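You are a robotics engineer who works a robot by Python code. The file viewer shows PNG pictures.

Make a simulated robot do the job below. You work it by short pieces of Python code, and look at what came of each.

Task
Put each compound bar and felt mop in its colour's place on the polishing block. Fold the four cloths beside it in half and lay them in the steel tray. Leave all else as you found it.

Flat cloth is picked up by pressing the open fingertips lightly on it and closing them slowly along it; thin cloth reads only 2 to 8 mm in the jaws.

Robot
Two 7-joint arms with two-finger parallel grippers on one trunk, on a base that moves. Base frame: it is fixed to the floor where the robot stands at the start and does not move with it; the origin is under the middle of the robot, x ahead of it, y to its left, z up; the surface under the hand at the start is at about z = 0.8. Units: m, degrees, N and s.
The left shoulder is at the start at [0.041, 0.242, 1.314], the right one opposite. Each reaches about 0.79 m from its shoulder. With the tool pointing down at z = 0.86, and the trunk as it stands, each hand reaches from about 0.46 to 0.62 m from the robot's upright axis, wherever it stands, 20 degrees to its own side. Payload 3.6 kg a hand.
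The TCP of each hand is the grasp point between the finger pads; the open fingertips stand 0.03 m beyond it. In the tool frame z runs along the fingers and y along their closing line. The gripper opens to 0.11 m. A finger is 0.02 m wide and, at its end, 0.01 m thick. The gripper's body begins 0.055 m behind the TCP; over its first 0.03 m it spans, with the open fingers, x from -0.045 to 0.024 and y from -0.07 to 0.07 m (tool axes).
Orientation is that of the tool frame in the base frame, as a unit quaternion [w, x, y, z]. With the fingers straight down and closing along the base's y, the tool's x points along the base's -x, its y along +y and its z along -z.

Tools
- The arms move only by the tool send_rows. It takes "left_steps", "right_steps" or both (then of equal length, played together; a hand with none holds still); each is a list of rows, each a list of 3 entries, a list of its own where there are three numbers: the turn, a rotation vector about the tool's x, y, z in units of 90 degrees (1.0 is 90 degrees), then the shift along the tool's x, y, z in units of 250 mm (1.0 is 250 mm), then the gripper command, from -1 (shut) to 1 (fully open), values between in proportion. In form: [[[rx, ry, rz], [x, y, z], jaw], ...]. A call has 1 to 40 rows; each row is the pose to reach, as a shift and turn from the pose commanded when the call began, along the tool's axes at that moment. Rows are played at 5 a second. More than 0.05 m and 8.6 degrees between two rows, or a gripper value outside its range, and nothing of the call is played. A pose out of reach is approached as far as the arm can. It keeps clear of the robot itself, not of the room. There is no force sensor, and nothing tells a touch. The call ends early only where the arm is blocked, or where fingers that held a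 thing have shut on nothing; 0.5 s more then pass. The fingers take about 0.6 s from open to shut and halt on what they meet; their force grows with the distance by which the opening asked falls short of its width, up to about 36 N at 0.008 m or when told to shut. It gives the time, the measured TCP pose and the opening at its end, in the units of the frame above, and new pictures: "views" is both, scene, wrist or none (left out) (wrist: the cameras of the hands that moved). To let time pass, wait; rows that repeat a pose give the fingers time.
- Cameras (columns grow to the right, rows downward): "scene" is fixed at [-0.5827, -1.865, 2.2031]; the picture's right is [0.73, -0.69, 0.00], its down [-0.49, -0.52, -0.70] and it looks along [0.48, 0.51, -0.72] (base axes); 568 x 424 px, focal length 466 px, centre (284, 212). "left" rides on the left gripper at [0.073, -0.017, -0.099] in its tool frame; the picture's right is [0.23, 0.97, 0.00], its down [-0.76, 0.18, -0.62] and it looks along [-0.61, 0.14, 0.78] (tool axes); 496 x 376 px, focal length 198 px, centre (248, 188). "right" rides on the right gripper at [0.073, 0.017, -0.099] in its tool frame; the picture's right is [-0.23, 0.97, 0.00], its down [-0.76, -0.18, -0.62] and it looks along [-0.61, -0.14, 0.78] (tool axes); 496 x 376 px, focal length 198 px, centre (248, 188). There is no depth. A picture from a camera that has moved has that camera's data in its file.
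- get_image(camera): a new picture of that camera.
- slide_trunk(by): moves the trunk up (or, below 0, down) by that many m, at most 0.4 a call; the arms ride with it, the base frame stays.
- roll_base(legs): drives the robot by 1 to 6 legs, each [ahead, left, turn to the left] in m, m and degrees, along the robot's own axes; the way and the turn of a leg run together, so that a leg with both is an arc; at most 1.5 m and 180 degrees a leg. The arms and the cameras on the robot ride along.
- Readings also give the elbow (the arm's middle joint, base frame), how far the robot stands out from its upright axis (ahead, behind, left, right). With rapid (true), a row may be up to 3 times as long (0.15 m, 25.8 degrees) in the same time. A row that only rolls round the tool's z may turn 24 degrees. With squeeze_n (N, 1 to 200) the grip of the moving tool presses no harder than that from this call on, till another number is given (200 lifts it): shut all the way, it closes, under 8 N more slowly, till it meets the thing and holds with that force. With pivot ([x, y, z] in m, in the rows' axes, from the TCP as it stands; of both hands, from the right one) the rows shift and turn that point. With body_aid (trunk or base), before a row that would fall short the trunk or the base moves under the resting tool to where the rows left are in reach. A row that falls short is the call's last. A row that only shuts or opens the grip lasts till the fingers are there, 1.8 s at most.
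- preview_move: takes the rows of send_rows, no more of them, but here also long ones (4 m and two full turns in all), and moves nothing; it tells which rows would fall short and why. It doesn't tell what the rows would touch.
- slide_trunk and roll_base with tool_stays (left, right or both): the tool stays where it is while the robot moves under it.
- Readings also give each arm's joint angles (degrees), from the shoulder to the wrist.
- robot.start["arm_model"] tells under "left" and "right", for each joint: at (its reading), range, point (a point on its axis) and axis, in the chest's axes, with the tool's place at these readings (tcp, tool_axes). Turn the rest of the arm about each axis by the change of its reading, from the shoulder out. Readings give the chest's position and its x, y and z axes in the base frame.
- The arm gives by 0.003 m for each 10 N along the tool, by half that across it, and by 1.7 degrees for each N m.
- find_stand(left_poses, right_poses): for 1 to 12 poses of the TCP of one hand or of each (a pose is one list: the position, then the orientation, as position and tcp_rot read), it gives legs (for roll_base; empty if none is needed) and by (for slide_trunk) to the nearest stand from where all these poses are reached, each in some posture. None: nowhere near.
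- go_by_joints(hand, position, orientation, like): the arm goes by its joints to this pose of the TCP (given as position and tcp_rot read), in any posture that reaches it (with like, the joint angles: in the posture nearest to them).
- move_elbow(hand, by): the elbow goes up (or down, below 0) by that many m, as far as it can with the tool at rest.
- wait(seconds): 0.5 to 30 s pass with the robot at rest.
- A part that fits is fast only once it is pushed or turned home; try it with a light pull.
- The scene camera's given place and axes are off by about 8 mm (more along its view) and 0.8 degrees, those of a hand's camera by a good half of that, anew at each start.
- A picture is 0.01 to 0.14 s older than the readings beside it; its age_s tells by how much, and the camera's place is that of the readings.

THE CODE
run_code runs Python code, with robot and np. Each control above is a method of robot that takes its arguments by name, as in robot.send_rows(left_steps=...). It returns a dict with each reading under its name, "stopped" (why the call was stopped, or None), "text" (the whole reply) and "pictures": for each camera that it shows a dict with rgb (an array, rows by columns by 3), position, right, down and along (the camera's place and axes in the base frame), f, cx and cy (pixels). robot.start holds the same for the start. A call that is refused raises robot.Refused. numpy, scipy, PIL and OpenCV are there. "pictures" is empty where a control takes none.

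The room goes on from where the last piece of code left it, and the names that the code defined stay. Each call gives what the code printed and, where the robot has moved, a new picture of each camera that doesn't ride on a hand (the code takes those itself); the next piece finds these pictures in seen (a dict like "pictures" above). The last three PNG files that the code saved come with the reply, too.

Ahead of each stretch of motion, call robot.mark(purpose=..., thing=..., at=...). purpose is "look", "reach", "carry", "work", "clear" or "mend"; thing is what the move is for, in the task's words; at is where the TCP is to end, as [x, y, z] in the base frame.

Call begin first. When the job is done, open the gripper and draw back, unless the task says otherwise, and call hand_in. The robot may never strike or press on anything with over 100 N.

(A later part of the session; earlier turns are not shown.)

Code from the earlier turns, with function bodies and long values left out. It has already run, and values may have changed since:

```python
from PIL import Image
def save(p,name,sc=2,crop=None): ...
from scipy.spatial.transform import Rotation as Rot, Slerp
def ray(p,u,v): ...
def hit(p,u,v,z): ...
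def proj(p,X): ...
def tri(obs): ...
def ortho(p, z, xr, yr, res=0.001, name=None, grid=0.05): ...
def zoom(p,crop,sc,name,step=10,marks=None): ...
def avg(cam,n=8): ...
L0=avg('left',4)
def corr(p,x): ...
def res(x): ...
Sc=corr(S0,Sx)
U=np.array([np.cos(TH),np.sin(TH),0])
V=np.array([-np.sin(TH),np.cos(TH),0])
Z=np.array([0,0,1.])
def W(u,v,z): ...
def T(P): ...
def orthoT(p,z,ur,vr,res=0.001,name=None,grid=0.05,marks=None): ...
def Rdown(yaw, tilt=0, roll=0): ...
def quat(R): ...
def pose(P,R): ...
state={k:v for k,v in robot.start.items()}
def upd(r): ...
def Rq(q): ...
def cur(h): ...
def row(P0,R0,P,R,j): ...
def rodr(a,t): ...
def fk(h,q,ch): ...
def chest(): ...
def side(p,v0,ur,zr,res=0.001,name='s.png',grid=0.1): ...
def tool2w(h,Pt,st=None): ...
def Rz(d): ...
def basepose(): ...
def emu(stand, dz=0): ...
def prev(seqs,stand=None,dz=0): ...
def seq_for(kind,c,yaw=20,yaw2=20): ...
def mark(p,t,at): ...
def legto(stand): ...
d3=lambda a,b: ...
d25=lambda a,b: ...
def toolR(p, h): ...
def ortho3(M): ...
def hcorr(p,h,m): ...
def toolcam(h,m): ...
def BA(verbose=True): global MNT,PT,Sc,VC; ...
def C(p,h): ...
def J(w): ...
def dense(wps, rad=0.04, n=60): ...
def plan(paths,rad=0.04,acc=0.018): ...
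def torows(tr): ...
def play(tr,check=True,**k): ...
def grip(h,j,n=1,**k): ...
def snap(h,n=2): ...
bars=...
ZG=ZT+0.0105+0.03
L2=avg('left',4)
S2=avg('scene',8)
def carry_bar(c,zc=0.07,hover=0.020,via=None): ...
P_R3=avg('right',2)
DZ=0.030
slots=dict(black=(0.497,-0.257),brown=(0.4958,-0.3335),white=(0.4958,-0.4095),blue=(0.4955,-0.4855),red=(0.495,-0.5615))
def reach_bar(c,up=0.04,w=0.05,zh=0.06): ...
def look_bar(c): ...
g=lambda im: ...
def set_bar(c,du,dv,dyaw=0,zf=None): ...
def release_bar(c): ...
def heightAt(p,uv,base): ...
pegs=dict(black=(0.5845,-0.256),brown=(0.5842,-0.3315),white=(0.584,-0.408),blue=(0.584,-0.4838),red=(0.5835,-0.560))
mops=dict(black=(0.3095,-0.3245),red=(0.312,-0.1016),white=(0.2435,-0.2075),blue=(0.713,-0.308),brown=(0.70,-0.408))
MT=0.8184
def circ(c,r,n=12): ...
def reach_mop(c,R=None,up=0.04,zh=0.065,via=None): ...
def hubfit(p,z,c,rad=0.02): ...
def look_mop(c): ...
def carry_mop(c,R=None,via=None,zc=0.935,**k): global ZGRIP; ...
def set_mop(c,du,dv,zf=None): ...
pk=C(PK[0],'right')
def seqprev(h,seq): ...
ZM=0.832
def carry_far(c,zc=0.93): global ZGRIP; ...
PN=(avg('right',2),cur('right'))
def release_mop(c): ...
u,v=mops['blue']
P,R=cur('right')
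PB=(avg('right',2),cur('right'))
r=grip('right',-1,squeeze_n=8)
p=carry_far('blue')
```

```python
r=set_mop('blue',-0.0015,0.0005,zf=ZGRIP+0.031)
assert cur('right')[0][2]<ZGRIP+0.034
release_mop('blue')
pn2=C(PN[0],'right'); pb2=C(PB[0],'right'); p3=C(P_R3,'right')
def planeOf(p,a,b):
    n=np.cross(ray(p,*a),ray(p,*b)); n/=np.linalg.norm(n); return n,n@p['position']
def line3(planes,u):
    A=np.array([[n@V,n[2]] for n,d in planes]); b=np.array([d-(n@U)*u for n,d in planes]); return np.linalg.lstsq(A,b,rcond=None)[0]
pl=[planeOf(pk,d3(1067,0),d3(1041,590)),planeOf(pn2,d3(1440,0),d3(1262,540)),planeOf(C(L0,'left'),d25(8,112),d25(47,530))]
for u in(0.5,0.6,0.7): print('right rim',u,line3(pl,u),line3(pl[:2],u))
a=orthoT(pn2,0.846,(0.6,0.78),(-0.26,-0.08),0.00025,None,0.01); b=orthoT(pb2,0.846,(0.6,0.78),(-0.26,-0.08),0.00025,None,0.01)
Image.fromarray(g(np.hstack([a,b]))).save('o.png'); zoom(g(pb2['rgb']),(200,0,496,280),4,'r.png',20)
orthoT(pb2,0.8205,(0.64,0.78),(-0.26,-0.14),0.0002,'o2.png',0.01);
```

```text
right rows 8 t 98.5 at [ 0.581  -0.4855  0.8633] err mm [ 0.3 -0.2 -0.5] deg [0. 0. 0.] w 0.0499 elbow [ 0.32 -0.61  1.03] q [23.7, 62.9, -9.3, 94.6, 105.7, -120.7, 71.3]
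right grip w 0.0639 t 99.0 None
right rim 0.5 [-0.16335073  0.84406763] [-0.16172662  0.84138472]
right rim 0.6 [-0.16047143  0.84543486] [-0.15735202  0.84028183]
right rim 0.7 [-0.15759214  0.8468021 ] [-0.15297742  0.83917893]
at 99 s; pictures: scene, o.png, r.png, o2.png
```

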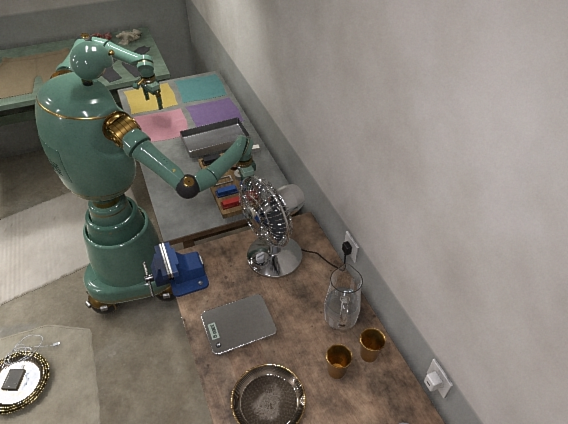

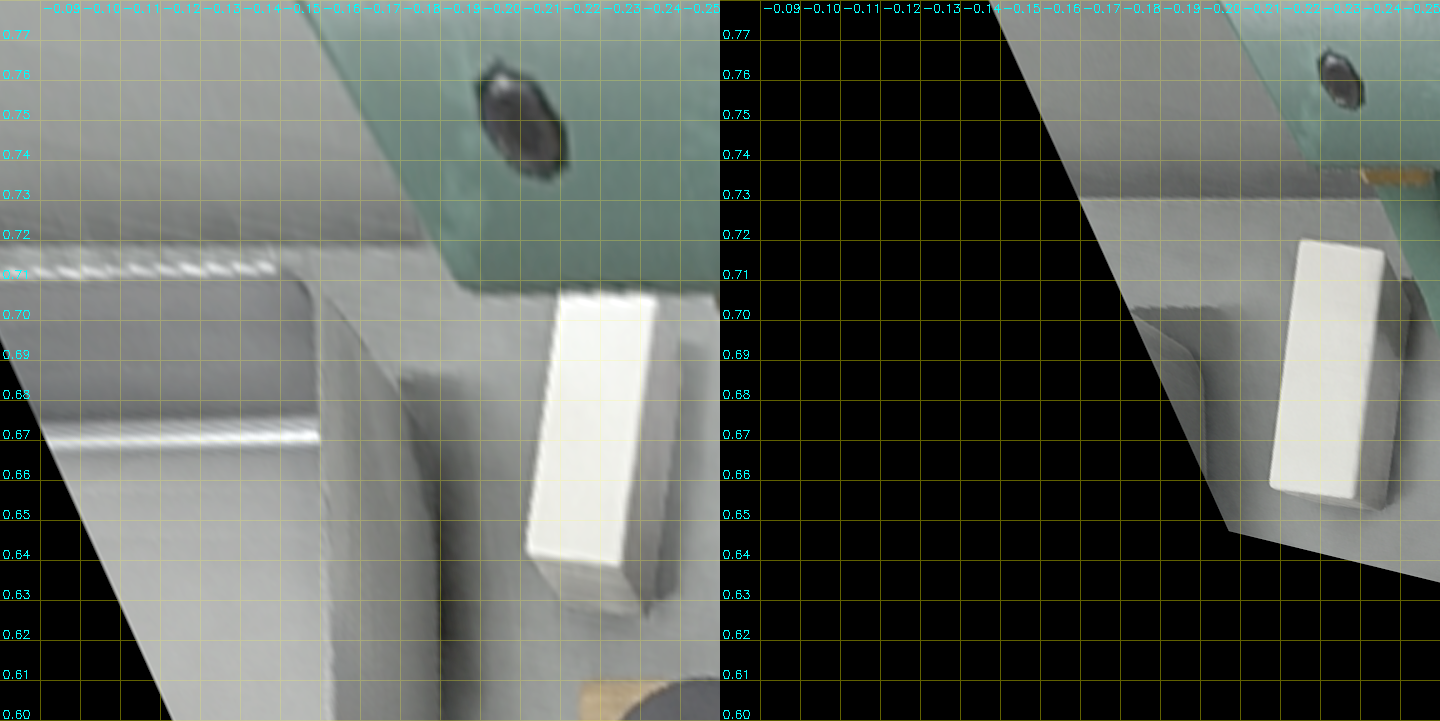

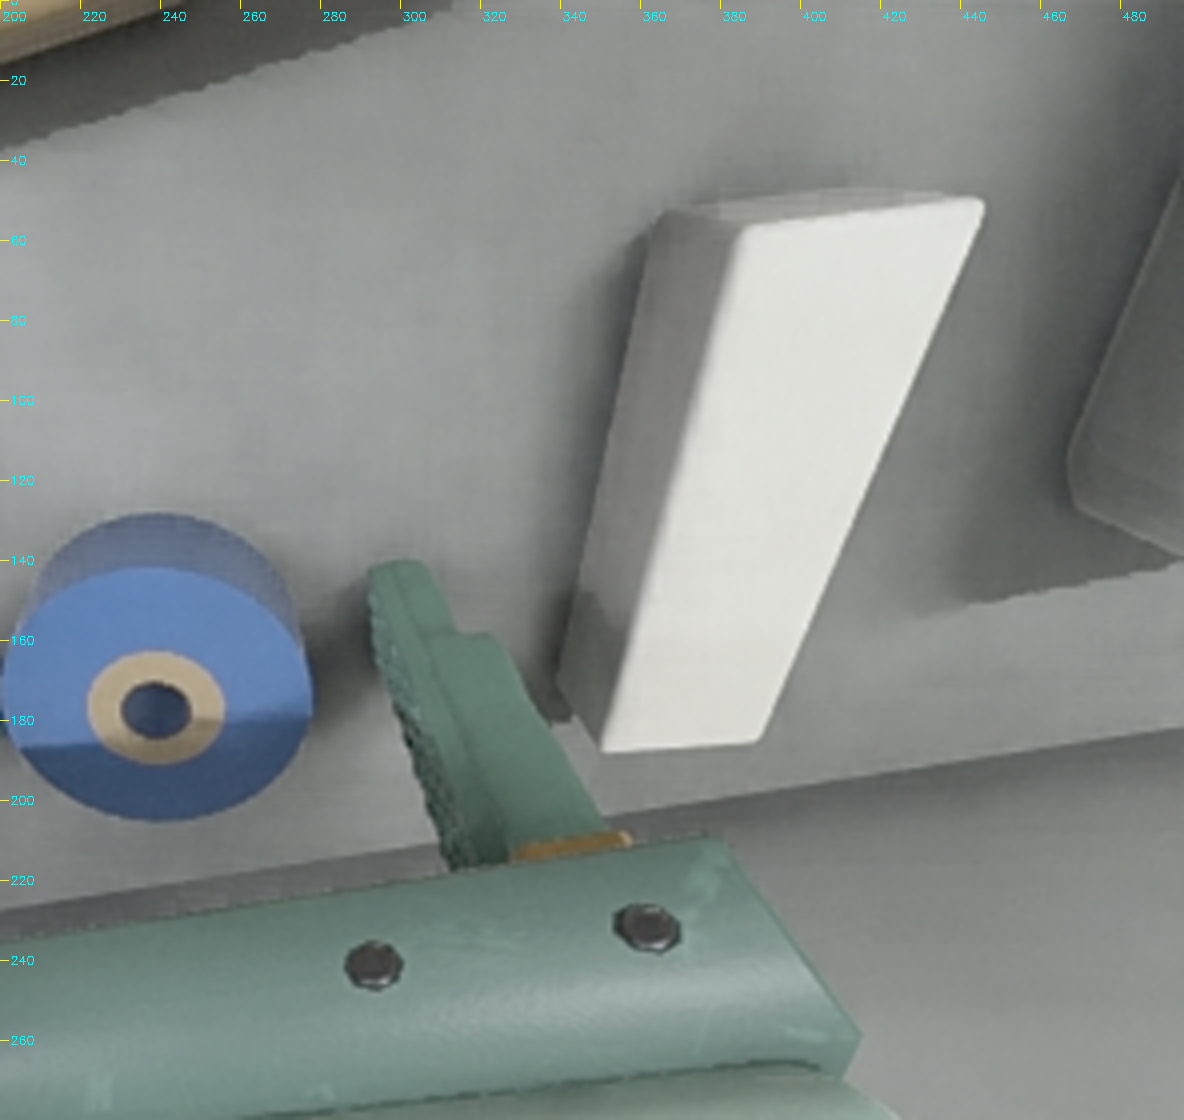

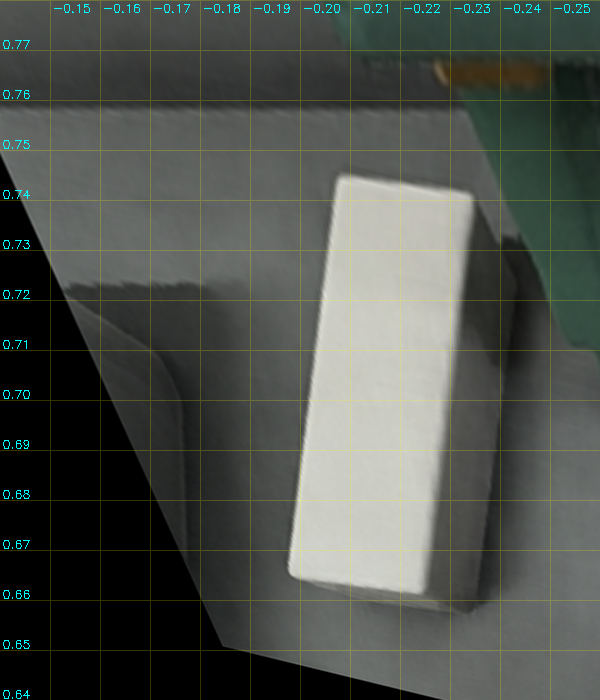

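```python
bars['white']=(0.703,-0.2165,-7.1); slots['white']=(0.4935,-0.4095)
u,v,a=bars['white']; P,R=cur('right'); ZGW=0.840
mark('reach','white compound bar',W(u,v,ZGW))
play(plan({'right':[(P+0.06*Z,R,J(0.064)),(W(u,v,0.92),Rdown(a),J(0.046)),(W(u,v,ZGW),Rdown(a),J(0.046),0.025)]},rad=[0.015,0.03]))
p=snap('right'); orthoT(p,0.8205,(u-0.06,u+0.06),(v-0.06,v+0.06),0.0002,'g.png',0.01,marks=[T(cur('right')[0])])
PWB=(avg('right',2),cur('right'))
r=grip('right',-1,squeeze_n=18)
assert 0.024<r['right_gripper_width']<0.031
P,R=cur('right'); su,sv=slots['white']; Rt=Rdown(-0.2)
mark('carry','white compound bar',W(su,sv,ZG+DZ))
play(plan({'right':[(np.r_[P[:2],0.94],R,-1),(W(su,sv,0.935),Rt,-1),(W(su,sv,0.889),Rt,-1,0.025)]},rad=[0.035,0.02]))
p=look_bar('white')
```

```text
right rows 13 t 102.7 at [ 0.7021 -0.2159  0.8403] err mm [-0.9  0.6  0.3] deg [ 0.1 -0.1 -0. ] w 0.0459 elbow [ 0.44 -0.35  1.03] q [70.6, 18.9, -39.0, 43.3, 80.1, -114.4, 76.4]
right grip w 0.0276 t 103.9 None
right rows 12 t 106.8 at [ 0.4934 -0.4098  0.8889] err mm [-0.1 -0.3 -0.1] deg [-0.1 -0.1  0.1] w 0.0273 elbow [ 0.31 -0.64  1.09] q [23.0, 76.0, -21.6, 121.2, 109.9, -110.3, 92.7]
at 107 s; pictures: scene, g.png, o.png, r.png
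```

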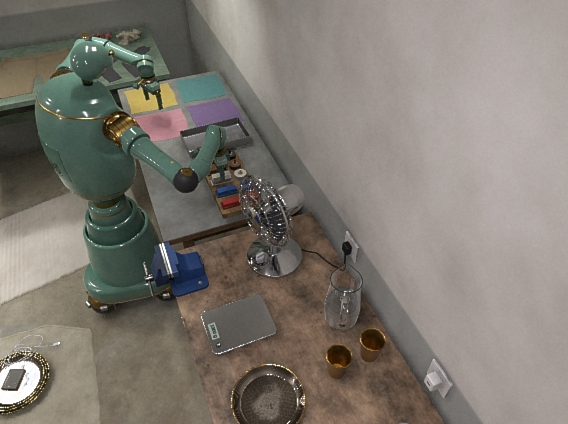

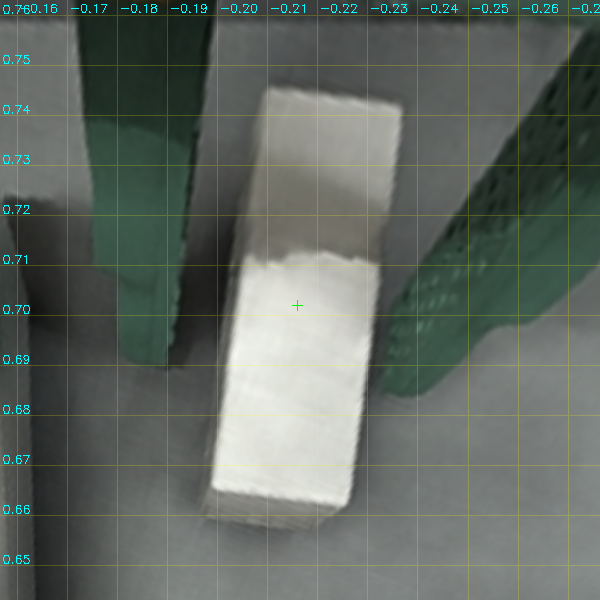

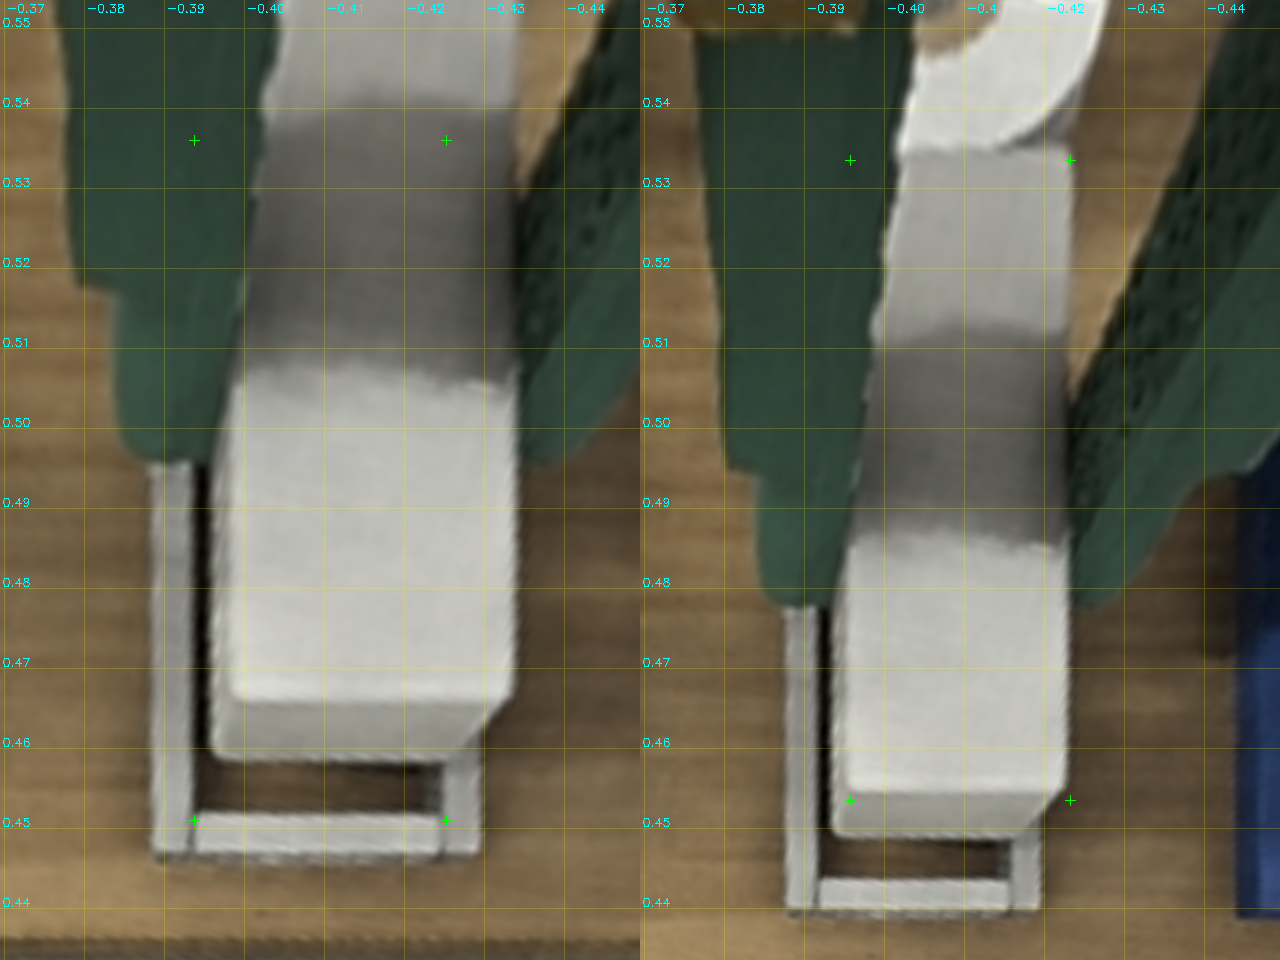

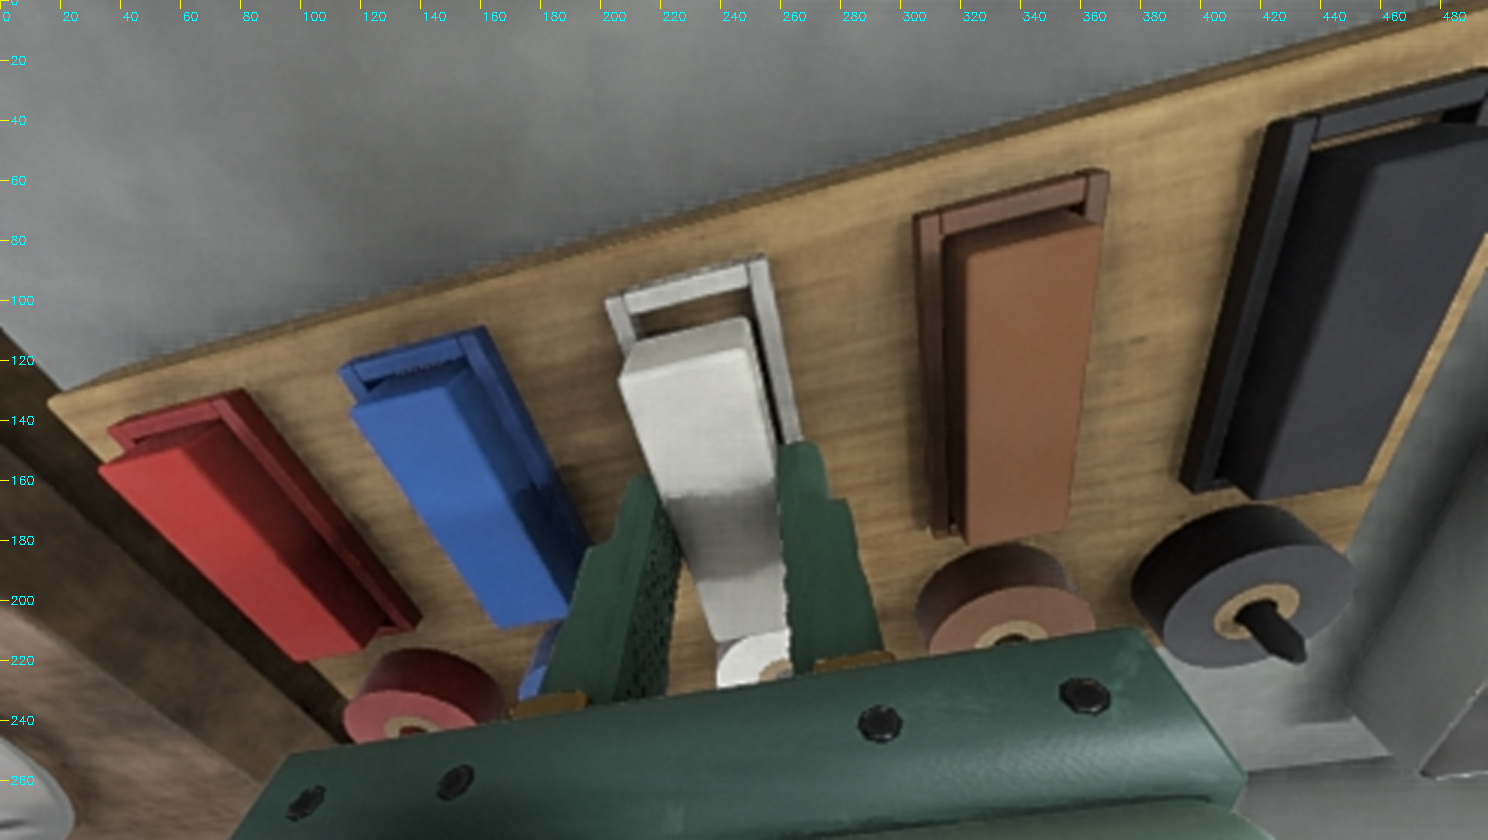

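```python
r=set_bar('white',-0.0006,0.0002,zf=ZG+DZ+0.0015)
assert cur('right')[0][2]<ZG+DZ+0.0035
p=release_bar('white')
zoom(p,(0,0,496,280),3,'r.png',20)
L3=avg('left',4); st_L3=cur('left'); S4=avg('scene',8)
def Scene(p): q=dict(p); q.update({k:Sc[k] for k in('position','right','down','along')}); return q
a=orthoT(C(L2,'left'),0.798,(0.17,0.8),(-0.2,0.63),0.001,None,0.05); b=orthoT(Scene(S2),0.798,(0.17,0.8),(-0.2,0.63),0.001,None,0.05)
Image.fromarray(np.hstack([a,b])).save('o2.png')
```

```text
right rows 5 t 108.5 at [ 0.4926 -0.41    0.87  ] err mm [-0.2 -0.4 -0.5] deg [0. 0. 0.] w 0.0273 elbow [ 0.31 -0.63  1.08] q [20.8, 74.6, -22.0, 120.2, 106.0, -107.8, 90.9]
right grip w 0.0505 t 109.0 None
at 109 s; pictures: scene, o.png, r.png, o2.png
```

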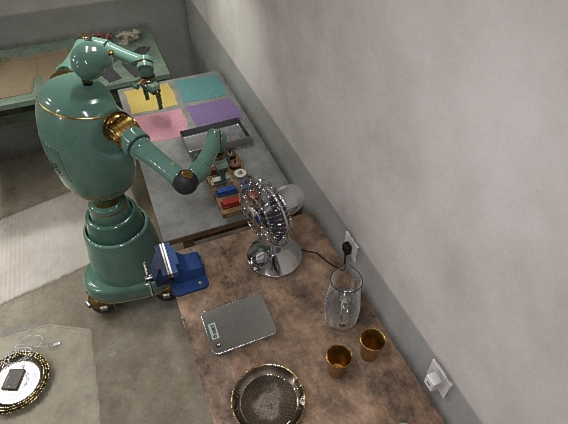

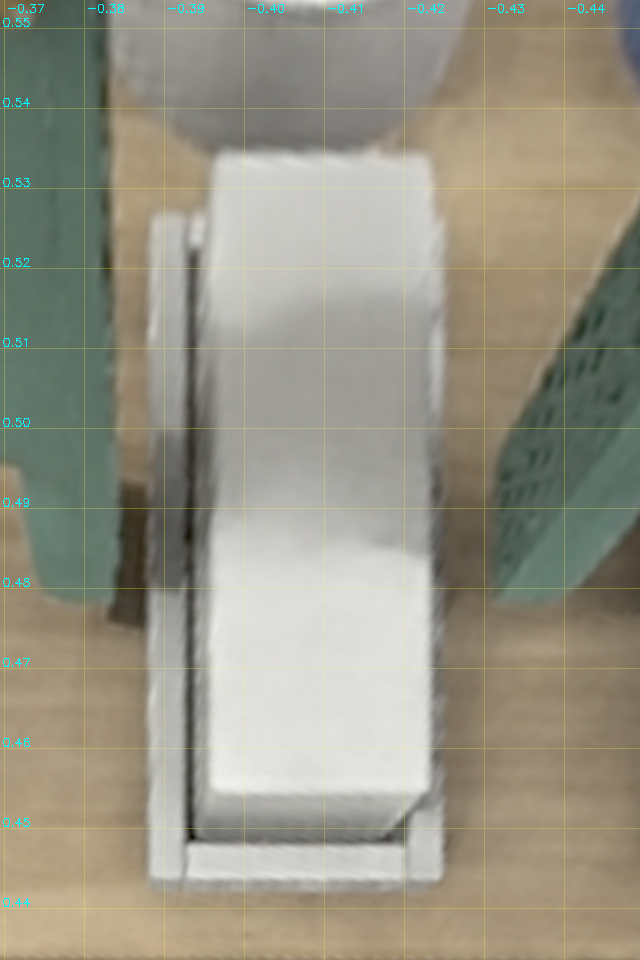

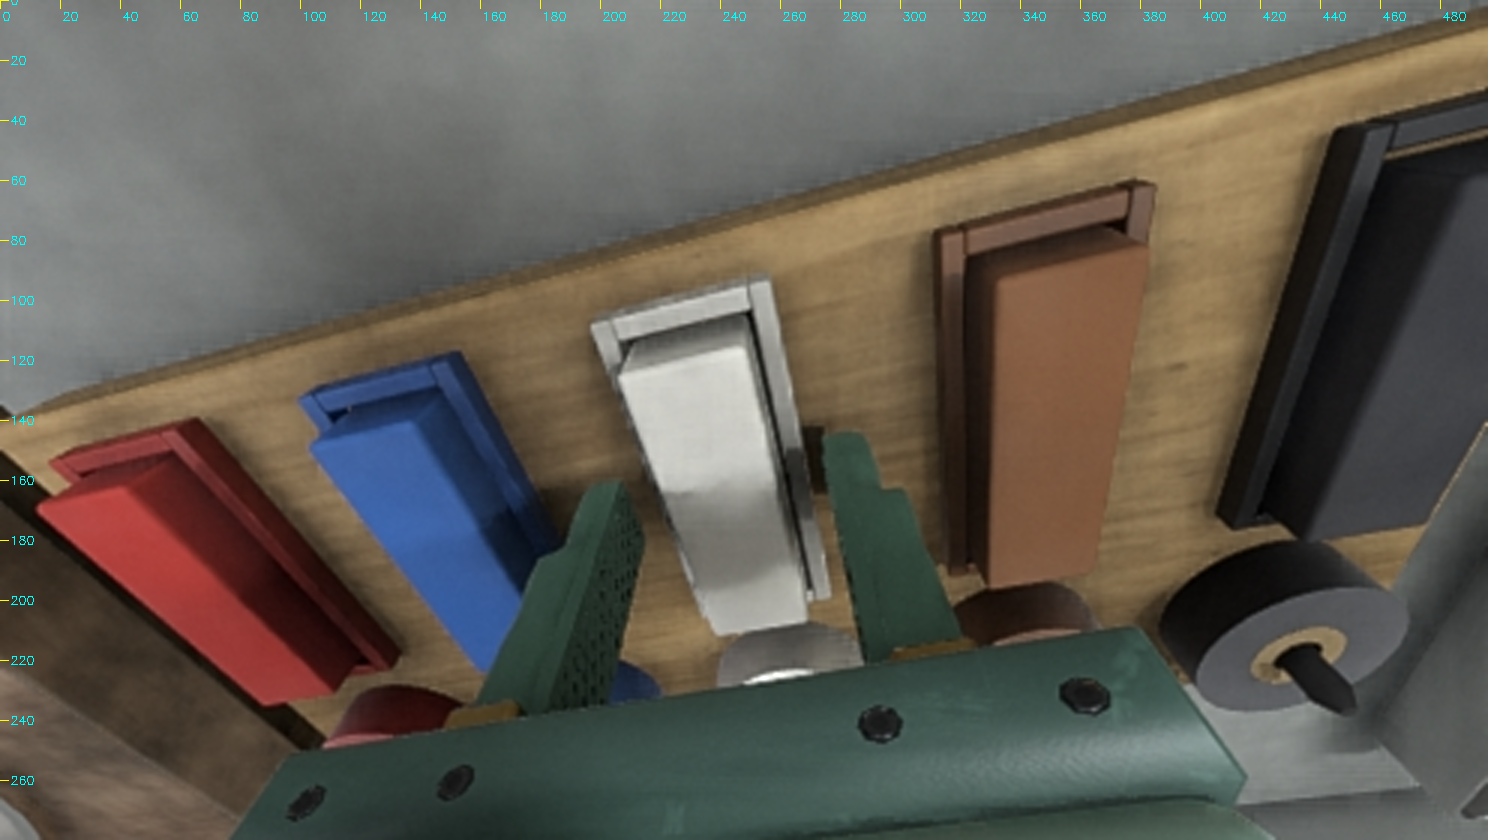

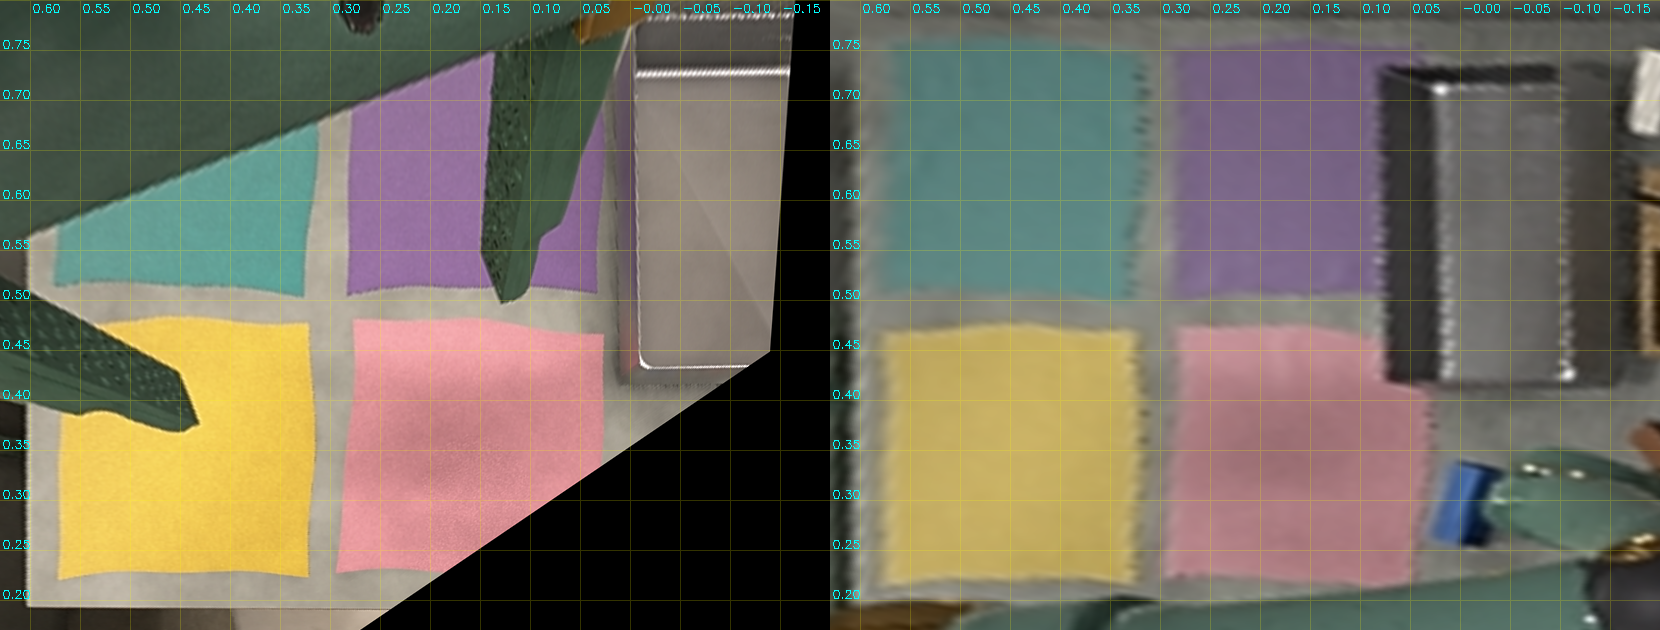

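```python
cloths=dict(pink=(0.347,0.161,-3.6),yellow=(0.349,0.447,0.0),purple=(0.633,0.158,0.0),teal=(0.635,0.447,-1.3))
TRAY=(0.563,-0.073,1.5)
def pair(u,v,a,ztip,d=0.093,pr=0,pl=0,flip=(0,0),roll=0):
    e=np.array([np.cos(np.radians(a)),np.sin(np.radians(a))]); out={}
    for h,s,p,f in(('right',1,pr,flip[0]),('left',-1,pl,flip[1])):
        R=Rdown(a,p,roll)
        if f: R=R@Rz(180)
        tip=W(u+s*d*e[0],v+s*d*e[1],ztip+0.0095*np.sin(np.radians(abs(p))))
        out[h]=(tip-0.03*R[:,2],R)
    return out
def prevseq(seq,stand,first=None):
    # seq: list of pair dicts in the world; the robot is thought to stand at stand
    f=emu(stand); kw={}
    for h in('right','left'):
        P0,R0=cur(h); L=[(P0+0.08*Z,R0)]+[f(*s[h]) for s in seq]
        kw[h+'_steps']=[row(P0,R0,P,R,0) for P,R in L]
    try: return robot.preview_move(**kw)['text']
    except robot.Refused as e: return 'REFUSED '+str(e)
def trayseq(**k):
    u,v,a=TRAY
    return [pair(u,0.06,a,0.95,**k),pair(u,-0.03,a,0.88,**k),pair(u,-0.125,a,0.81,**k),pair(u,-0.125,a,0.89,**k)]
def pickseq(c,**k):
    u,v,a=cloths[c]
    return [pair(u,v,a,0.88,**k),pair(u,v,a,0.796,**k),pair(u,v,a,0.95,**k)]
for st in [(-0.006,-0.179,21.5),(-0.006,-0.12,21.5),(-0.006,-0.08,21.5),(-0.006,-0.10,12),(-0.01,-0.13,30)]:
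    print(st)
    print('   tray',prevseq(trayseq(),st)[:420])
    print('   pink',prevseq(pickseq('pink'),st)[:420])
```

```text
(-0.006, -0.179, 21.5)
   tray right hand would fall short: row 2, 3 (row 2: the arm is stretched; short by 0.067 m and 0.0 degrees; another posture of the arm reaches the last pose; with body_aid the robot looks for a place from which the rows are in reach)
   pink right hand would fall short: row 2, 3, 4 (row 2: joint 2 at its end (1 is at the shoulder); short by 0.012 m and 0.0 degrees; the last pose is in reach with the trunk moved by -0.1 m; with body_aid the robot looks for a place from which the rows are in reach)
(-0.006, -0.12, 21.5)
   tray left hand would fall short: row 4 (row 4: joint 2 at its end (1 is at the shoulder); short by 0.006 m and 0.0 degrees; another posture of the arm reaches the last pose; with body_aid the robot looks for a place from which the rows are in reach)
right hand would fall short: row 2 (row 2: the arm is stretched; short by 0.023 m and 0.0 degrees; another posture of the arm reaches the last pose; with body_aid the robot lo
   pink every row is in reach
(-0.006, -0.08, 21.5)
   tray left hand would fall short: row 4, 5 (row 4: joint 2 at its end (1 is at the shoulder); short by 0.05 m and 0.0 degrees; no clear posture reaches the last pose from here; it does with the base 0.0 m ahead and -0.1 to the left; it does with the tool turned by [-14.0, 5.0, 0.0] degrees about the base axes; with body_aid the robot looks for a place from which the rows are in reach)
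   pink every row is in reach
(-0.006, -0.1, 12)
   tray right hand would fall short: row 2, 3 (row 2: the arm is stretched; short by 0.059 m and 1.0 degrees; another posture of the arm reaches the last pose; with body_aid the robot looks for a place from which the rows are in reach)
   pink left hand would fall short: row 2, 4 (row 2: joint 4 at its end (1 is at the shoulder); short by 0.006 m and 0.0 degrees; the last pose is in reach with the trunk moved by 0.05 m; with body_aid the robot looks for a place from which the rows are in reach)
right hand would fall short: row 3 (row 3: joint 2 at its end (1 is at the shoulder); short by 0.013 m and 0.0 degrees; the last pose is in reach with the trunk mov
(-0.01, -0.13, 30)
   tray left hand would fall short: row 4, 5 (row 4: joint 2 at its end (1 is at the shoulder); short by 0.085 m and 0.0 degrees; no clear posture reaches the last pose from here; it does with the base 0.0 m ahead and -0.1 to the left; it does with the tool turned by [-14.0, -4.0, 0.0] degrees about the base axes; with body_aid the robot looks for a place from which the rows are in reach)
   pink every row is in reach
at 109 s; pictures: scene
```

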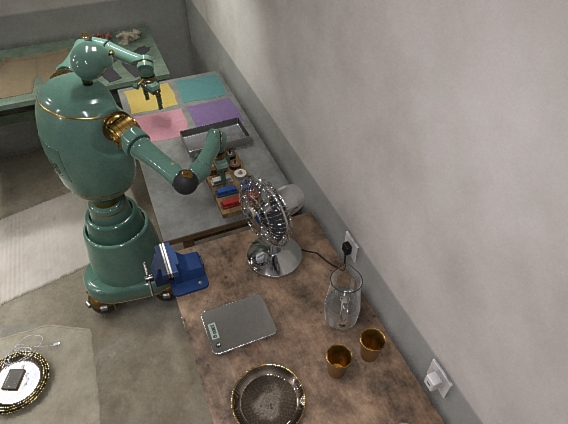

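```python
for h in('left','right'):
    p,R,P,A=fk(h,state[h+'_joint angles'],chest()); print(h,np.round(p-cur(h)[0],4),np.round(Rot.from_matrix(R.T@cur(h)[1]).as_rotvec(),4),np.round(P[3]-state[h+'_elbow'],4))
print(state['chest position'],state['chest axes'],state['robot x, y, heading'])
# test whether the preview knows of the other hand
s=pair(0.45,-0.1,0,0.9,d=0.02); print(prevseq([s],(-0.006,-0.179,21.5)))
s=pair(0.45,-0.1,0,0.9,d=0.06); print(prevseq([s],(-0.006,-0.179,21.5)))
zoom(Scene(S4),(120,30,280,200),7,'s.png')
```

```text
left [ 0.0052  0.0108 -0.0057] [-0.01   -0.0043  0.0031] [ 0.0069  0.0125 -0.0074]
right [ 0.0051  0.0099 -0.0001] [-0.0101 -0.0044  0.0015] [0.0076 0.012  0.0029]
[-0.0087, -0.1641, 1.1651] [[0.9858, -0.0013, -0.168], [0.0014, 1.0, 0.0001], [0.168, -0.0003, 0.9858]] [-0.0719, -0.164, -0.1]
left hand would fall short: row 2 (row 2: the arm would meet the other arm; short by 0.025 m and 2.0 degrees; another posture of the arm reaches the last pose; with body_aid the robot looks for a place from which the rows are in reach)
right hand would fall short: row 2 (row 2: the arm would meet the other arm; short by 0.024 m and 0.0 degrees; another posture of the arm reaches the last pose; with body_aid the robot looks for a place from which the rows are in reach)
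every row is in reach
at 109 s; pictures: scene, s.png
```

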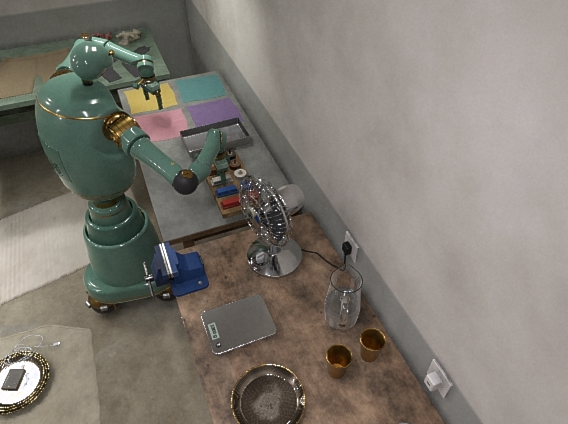

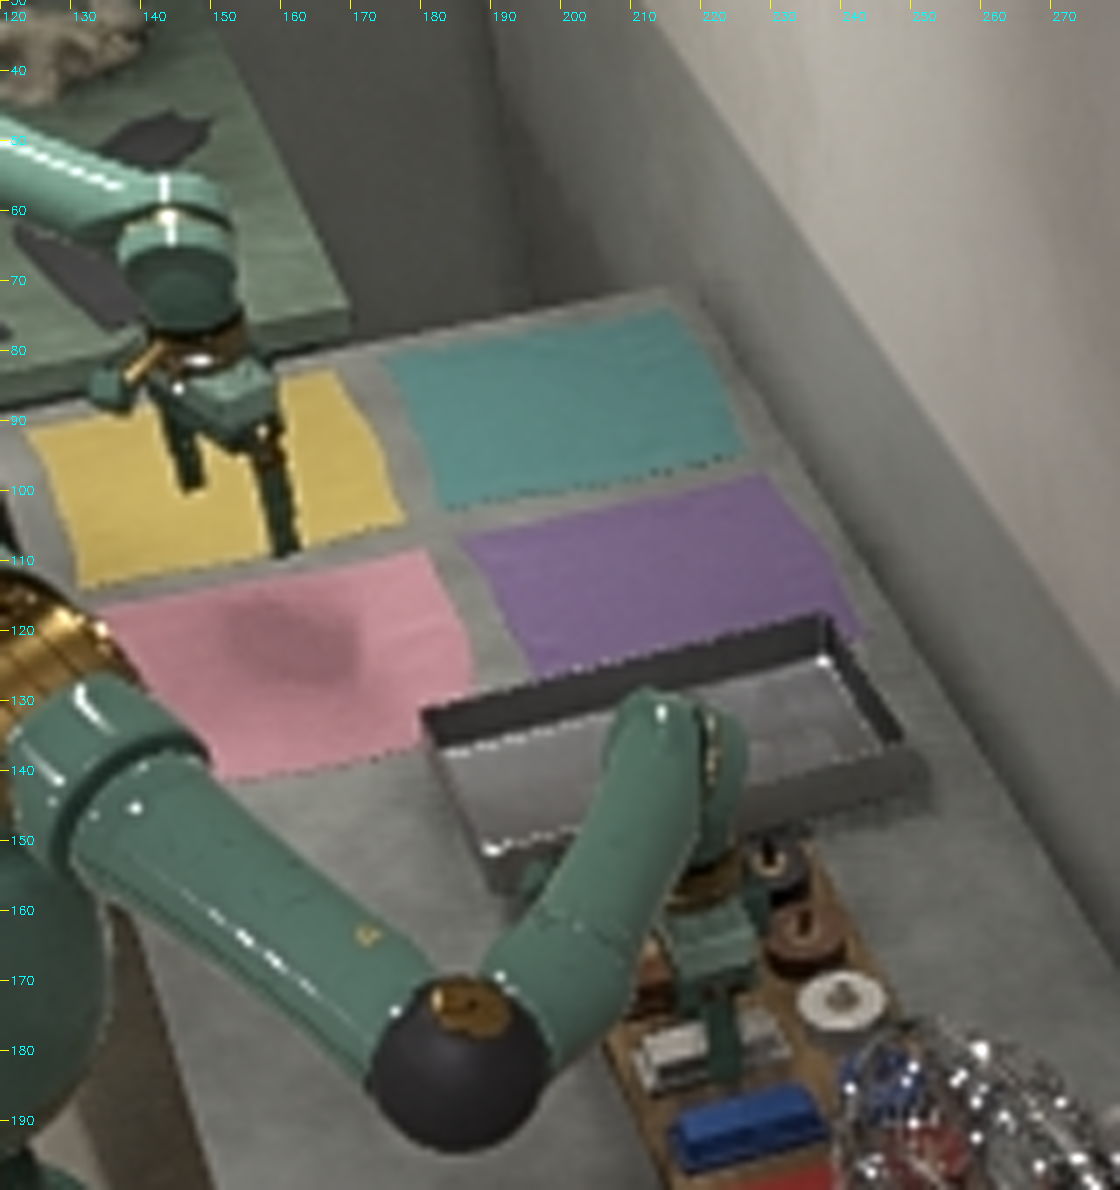

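```python
import time,re
def short(t):
    if 'every row' in t: return 'OK'
    out=[]
    for l in t.split('\n'):
        m=re.search(r'(\w+) hand would fall short: row ([\d, ]+) \(row \d+: ([^;]*); short by ([\d.]+) m',l)
        out.append('%s r%s %s %s'%(m.group(1)[0],m.group(2).replace(' ',''),m.group(3)[:14],m.group(4)) if m else l[:60])
    return ' | '.join(out)
def trayseq(**k):
    u,v,a=TRAY
    return [pair(u-0.03,0.04,a,0.94,**k),pair(u,-0.02,a,0.89,**k),pair(u,-0.125,a,0.805,**k),pair(u,-0.125,a,0.88,**k)]
t0=time.time()
for hd in (15,21.5,28):
  for vb in (-0.16,-0.12,-0.08):
    st=(-0.006,vb,hd)
    for pp in (0,12):
        print(st,pp,'tray:',short(prevseq(trayseq(pr=pp,pl=pp),st)),' || pink:',short(prevseq(pickseq('pink',pr=pp,pl=0),st)))
print(time.time()-t0)
```

```text
(-0.006, -0.16, 15) 0 tray: r r2,3,4 the arm is str 0.045  || pink: r r2,3,4 joint 2 at its 0.034
(-0.006, -0.16, 15) 12 tray: OK  || pink: r r2,3,4 joint 2 at its 0.028
(-0.006, -0.12, 15) 0 tray: r r2,3 the arm is str 0.017  || pink: r r3 joint 2 at its 0.02
(-0.006, -0.12, 15) 12 tray: OK  || pink: OK
(-0.006, -0.08, 15) 0 tray: OK  || pink: OK
(-0.006, -0.08, 15) 12 tray: OK  || pink: OK
(-0.006, -0.16, 21.5) 0 tray: r r2 the arm is str 0.011  || pink: r r3 joint 2 at its 0.017
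(-0.006, -0.16, 21.5) 12 tray: OK  || pink: OK
(-0.006, -0.12, 21.5) 0 tray: l r4 joint 2 at its 0.007  || pink: OK
(-0.006, -0.12, 21.5) 12 tray: OK  || pink: OK
(-0.006, -0.08, 21.5) 0 tray: l r4,5 joint 2 at its 0.052  || pink: OK
(-0.006, -0.08, 21.5) 12 tray: l r4,5 joint 2 at its 0.016  || pink: OK
(-0.006, -0.16, 28) 0 tray: l r4,5 joint 2 at its 0.027  || pink: OK
(-0.006, -0.16, 28) 12 tray: OK  || pink: OK
(-0.006, -0.12, 28) 0 tray: l r4,5 joint 2 at its 0.073  || pink: OK
(-0.006, -0.12, 28) 12 tray: l r4,5 joint 2 at its 0.023  || pink: OK
(-0.006, -0.08, 28) 0 tray: l r4,5 joint 2 at its 0.12  || pink: OK
(-0.006, -0.08, 28) 12 tray: l r4,5 joint 2 at its 0.073  || pink: OK
6.336284875869751
at 109 s; pictures: scene
```

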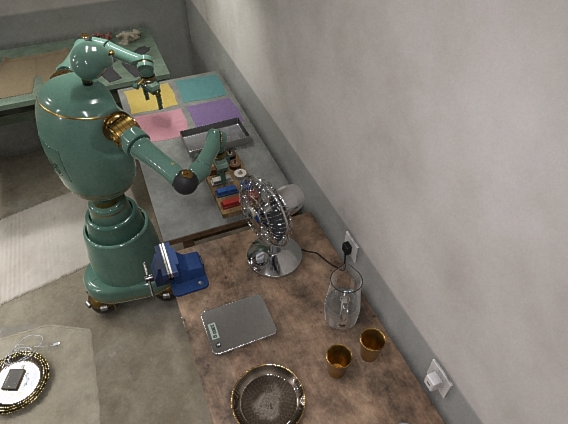

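```python
for hd in (5,9,12,15):
  for vb in (-0.09,-0.07,-0.05,-0.03,0.0):
    st=(-0.006,vb,hd)
    print(st,'tray:',short(prevseq(trayseq(),st)),' || pink:',short(prevseq(pickseq('pink'),st)))
print()
def farseq(c,**k):
    u,v,a=cloths[c]
    return [pair(u-0.01,v,a,0.85,**k),pair(u,v,a,0.796,**k),pair(u-0.03,v,a,0.94,**k)]
for hd in (12,20,28):
  for vb in (0.08,0.12,0.16,0.2):
    st=(-0.006,vb,hd)
    print(st,[ (pr_,pl_,short(prevseq(farseq('purple',pr=pr_,pl=pl_,d=0.088),st))) for pr_,pl_ in((0,0),(10,10),(20,20))])
```

```text
(-0.006, -0.09, 5) tray: l r3,4 the arm would  0.009 | r r2,3,4 joint 2 at its 0.046  || pink: l r2,3,4 joint 4 at its 0.045 | r r2,3,4 joint 2 at its 0.028
(-0.006, -0.07, 5) tray: l r3,4 the arm would  0.022 | r r2,3,4 joint 2 at its 0.034  || pink: l r2,3,4 joint 4 at its 0.045 | r r2,3,4 joint 2 at its 0.008
(-0.006, -0.05, 5) tray: l r3,4 the arm would  0.025 | r r2,3,4 joint 2 at its 0.021  || pink: l r2,3,4 joint 4 at its 0.046
(-0.006, -0.03, 5) tray: l r3,4,5 the arm would  0.046 | r r2,3 joint 2 at its 0.009  || pink: l r2,3,4 joint 4 at its 0.044
(-0.006, 0.0, 5) tray: l r4 the arm would  0.035  || pink: l r2,3,4 joint 4 at its 0.037
(-0.006, -0.09, 9) tray: l r3 the arm would  0.009 | r r2,3,4 the arm is str 0.026  || pink: l r2,4 joint 4 at its 0.024 | r r2,3,4 joint 2 at its 0.003
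(-0.006, -0.07, 9) tray: l r3 the arm would  0.013 | r r2,3 the arm is str 0.013  || pink: l r2,4 joint 4 at its 0.025
(-0.006, -0.05, 9) tray: OK  || pink: l r2,4 joint 4 at its 0.023
(-0.006, -0.03, 9) tray: OK  || pink: l r2,4 joint 4 at its 0.019
(-0.006, 0.0, 9) tray: l r4,5 joint 2 at its 0.034  || pink: l r4 joint 4 at its 0.068
(-0.006, -0.09, 12) tray: r r2,3 the arm is str 0.01  || pink: l r2,4 joint 4 at its 0.006
(-0.006, -0.07, 12) tray: OK  || pink: l r2,4 joint 4 at its 0.005
(-0.006, -0.05, 12) tray: OK  || pink: l r4 joint 4 at its 0.068
(-0.006, -0.03, 12) tray: l r4,5 joint 2 at its 0.027  || pink: l r4 joint 4 at its 0.048
(-0.006, 0.0, 12) tray: l r4,5 joint 2 at its 0.062  || pink: OK
(-0.006, -0.09, 15) tray: OK  || pink: OK
(-0.006, -0.07, 15) tray: l r4 joint 2 at its 0.006  || pink: OK
(-0.006, -0.05, 15) tray: l r4,5 joint 2 at its 0.03  || pink: OK
(-0.006, -0.03, 15) tray: l r4,5 joint 2 at its 0.052  || pink: OK
(-0.006, 0.0, 15) tray: l r4,5 joint 2 at its 0.087  || pink: OK

(-0.006, 0.08, 12) [(0, 0, 'l r3 the arm would  0.015 | r r2,3,4 the arm is str 0.069'), (10, 10, 'r r2,3,4 the arm is str 0.032'), (20, 20, 'r r3 the arm is str 0.037')]
(-0.006, 0.12, 12) [(0, 0, 'l r3 the arm would  0.007 | r r2,3,4 the arm is str 0.049'), (10, 10, 'r r2,3,4 the arm is str 0.011'), (20, 20, 'OK')]
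(-0.006, 0.16, 12) [(0, 0, 'l r2,4 the arm would  0.007 | r r2,3,4 the arm is str 0.032'), (10, 10, 'r r3 the arm is str 0.028'), (20, 20, 'OK')]
(-0.006, 0.2, 12) [(0, 0, 'l r2,3,4 the arm would  0.023 | r r2,3,4 the arm is str 0.018'), (10, 10, 'r r3 the arm would  0.009'), (20, 20, 'OK')]
(-0.006, 0.08, 20) [(0, 0, 'l r3 joint 2, 7 at  0.01 | r r2,3,4 the arm is str 0.029'), (10, 10, 'r r3 the arm is str 0.027'), (20, 20, 'OK')]
(-0.006, 0.12, 20) [(0, 0, 'l r2,3,4 joint 2 at its 0.01 | r r2,3,4 the arm is str 0.009'), (10, 10, 'OK'), (20, 20, 'OK')]
(-0.006, 0.16, 20) [(0, 0, 'l r2,3,4 joint 2 at its 0.036 | r r3 the arm is str 0.034'), (10, 10, 'l r2,3,4 joint 2 at its 0.006'), (20, 20, 'OK')]
(-0.006, 0.2, 20) [(0, 0, 'l r2,3,4 joint 2 at its 0.066 | r r3 the arm is str 0.003'), (10, 10, 'l r2,3,4 joint 2 at its 0.04'), (20, 20, 'l r2,3,4 joint 2 at its 0.017')]
(-0.006, 0.08, 28) [(0, 0, 'l r2,3,4 joint 2, 7 at  0.038 | r r3 the arm is str 0.026'), (10, 10, 'l r2,3 joint 2 at its 0.003'), (20, 20, 'OK')]
(-0.006, 0.12, 28) [(0, 0, 'l r2,3,4 joint 2 at its 0.064'), (10, 10, 'l r2,3,4 joint 2 at its 0.031'), (20, 20, 'l r3 joint 2 at its 0.054')]
(-0.006, 0.16, 28) [(0, 0, 'l r2,3,4 joint 2 at its 0.09'), (10, 10, 'l r2,3,4 joint 2 at its 0.062'), (20, 20, 'l r2,3,4 joint 2 at its 0.035')]
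(-0.006, 0.2, 28) [(0, 0, 'l r2,3,4 joint 2 at its 0.119'), (10, 10, 'l r2,3,4 joint 2 at its 0.094'), (20, 20, 'l r2,3,4 joint 2 at its 0.07')]
at 109 s; pictures: scene
```

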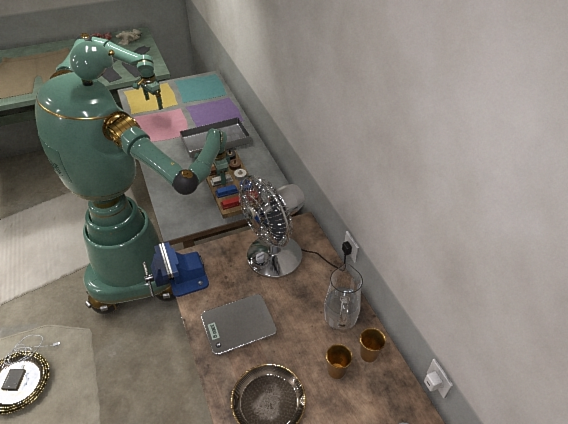

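```python
ST=(-0.008,-0.105,17.5)
print('tray',[short(prevseq(trayseq(pr=a,pl=a),ST)) for a in(0,4,8)],'pink',short(prevseq(pickseq('pink'),ST)))
u,v,a=cloths['pink']; f=emu(ST); hov=pair(u,v,a,0.885); OPN=0.05
P,R=cur('right'); Ph,Rh=f(*hov['right']); Pl,Rl=f(*hov['left'])
tr=plan({'right':[(P+0.07*Z,R,J(0.05)),(Ph,Rh,J(OPN))]},rad=0.03)
tl=plan({'left':[(Pl,Rl,J(OPN))]})
tr.update(tl)
print(robot.preview_move(**torows(tr))['text'],T(Ph),T(Pl),legto(ST))
mark('reach','pink cloth',pair(u,v,a,0.796)['right'][0])
play(tr)
r=upd(robot.roll_base(legs=[legto(ST)])); print(r['text']); print(T(cur('right')[0]),T(cur('left')[0]),T(basepose()[0]))
pl_=snap('left',3); pr_=snap('right',3)
a_=orthoT(pl_,0.798,(0.19,0.53),(-0.01,0.33),0.00045,None,0.02,marks=[T(cur(h)[0]) for h in('left','right')]); b_=orthoT(pr_,0.798,(0.19,0.53),(-0.01,0.33),0.00045,None,0.02,marks=[T(cur(h)[0]) for h in('left','right')])
Image.fromarray(np.hstack([a_,b_])).save('o.png'); zoom(pl_,(0,0,496,280),3,'l.png',20); zoom(pr_,(0,0,496,280),3,'r.png',20)
```

```text
tray ['OK', 'OK', 'OK'] pink OK
every row is in reach [0.42209925 0.11181334 0.915     ] [0.23610378 0.11051483 0.915     ] [0.025687687288150657, 0.06936340449896908, -4.000000000000002]
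right rows 16 t 112.7 at [0.4216 0.1121 0.9151] err mm [-0.5  0.3  0.1] deg [-0.  -0.2  0.2] w 0.0505 elbow [ 0.38 -0.17  1.07] q [78.2, -15.1, -66.8, 57.4, 100.9, -126.2, 130.3]
left rows 6 t 112.7 at [0.2366 0.11   0.9148] err mm [ 0.5 -0.5 -0.2] deg [ 0.2 -0.2  0.5] w 0.0499 elbow [0.12 0.36 1.19] q [109.6, 47.8, -114.6, 139.6, -124.8, 88.0, -134.9]
time: 114.0
left_position: [0.3013, 0.062, 0.9148]
left_tcp_rot: [0.001, 0.215, 0.977, 0.001]
left_gripper_width: 0.0499
left_joint angles: [109.6, 47.8, -114.6, 139.6, -124.8, 88.0, -134.9]
left_elbow: [0.2981, 0.3381, 1.19]
right_position: [0.469, -0.0164, 0.9144]
right_tcp_rot: [0.001, 0.216, 0.976, 0.001]
right_gripper_width: 0.0505
right_joint angles: [78.1, -14.9, -66.7, 57.7, 100.8, -126.1, 130.4]
right_elbow: [0.307, -0.2551, 1.0652]
trunk travel left (down, up): [-0.279, 0.484]
robot x, y, heading: [-0.0429, -0.093, -3.7]
stands out: [0.56, 0.31, 0.53, 0.31]
chest position: [0.0203, -0.0981, 1.1655]
chest axes: [[0.9834, -0.0693, -0.168], [0.0702, 0.9975, -0.0005], [0.1676, -0.0113, 0.9858]]
[0.44210241 0.15740208 0.9144    ] [0.25731793 0.16856207 0.9148    ] [-0.00565183 -0.10226176  0.        ]
at 114 s; pictures: scene, o.png, l.png, r.png
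```

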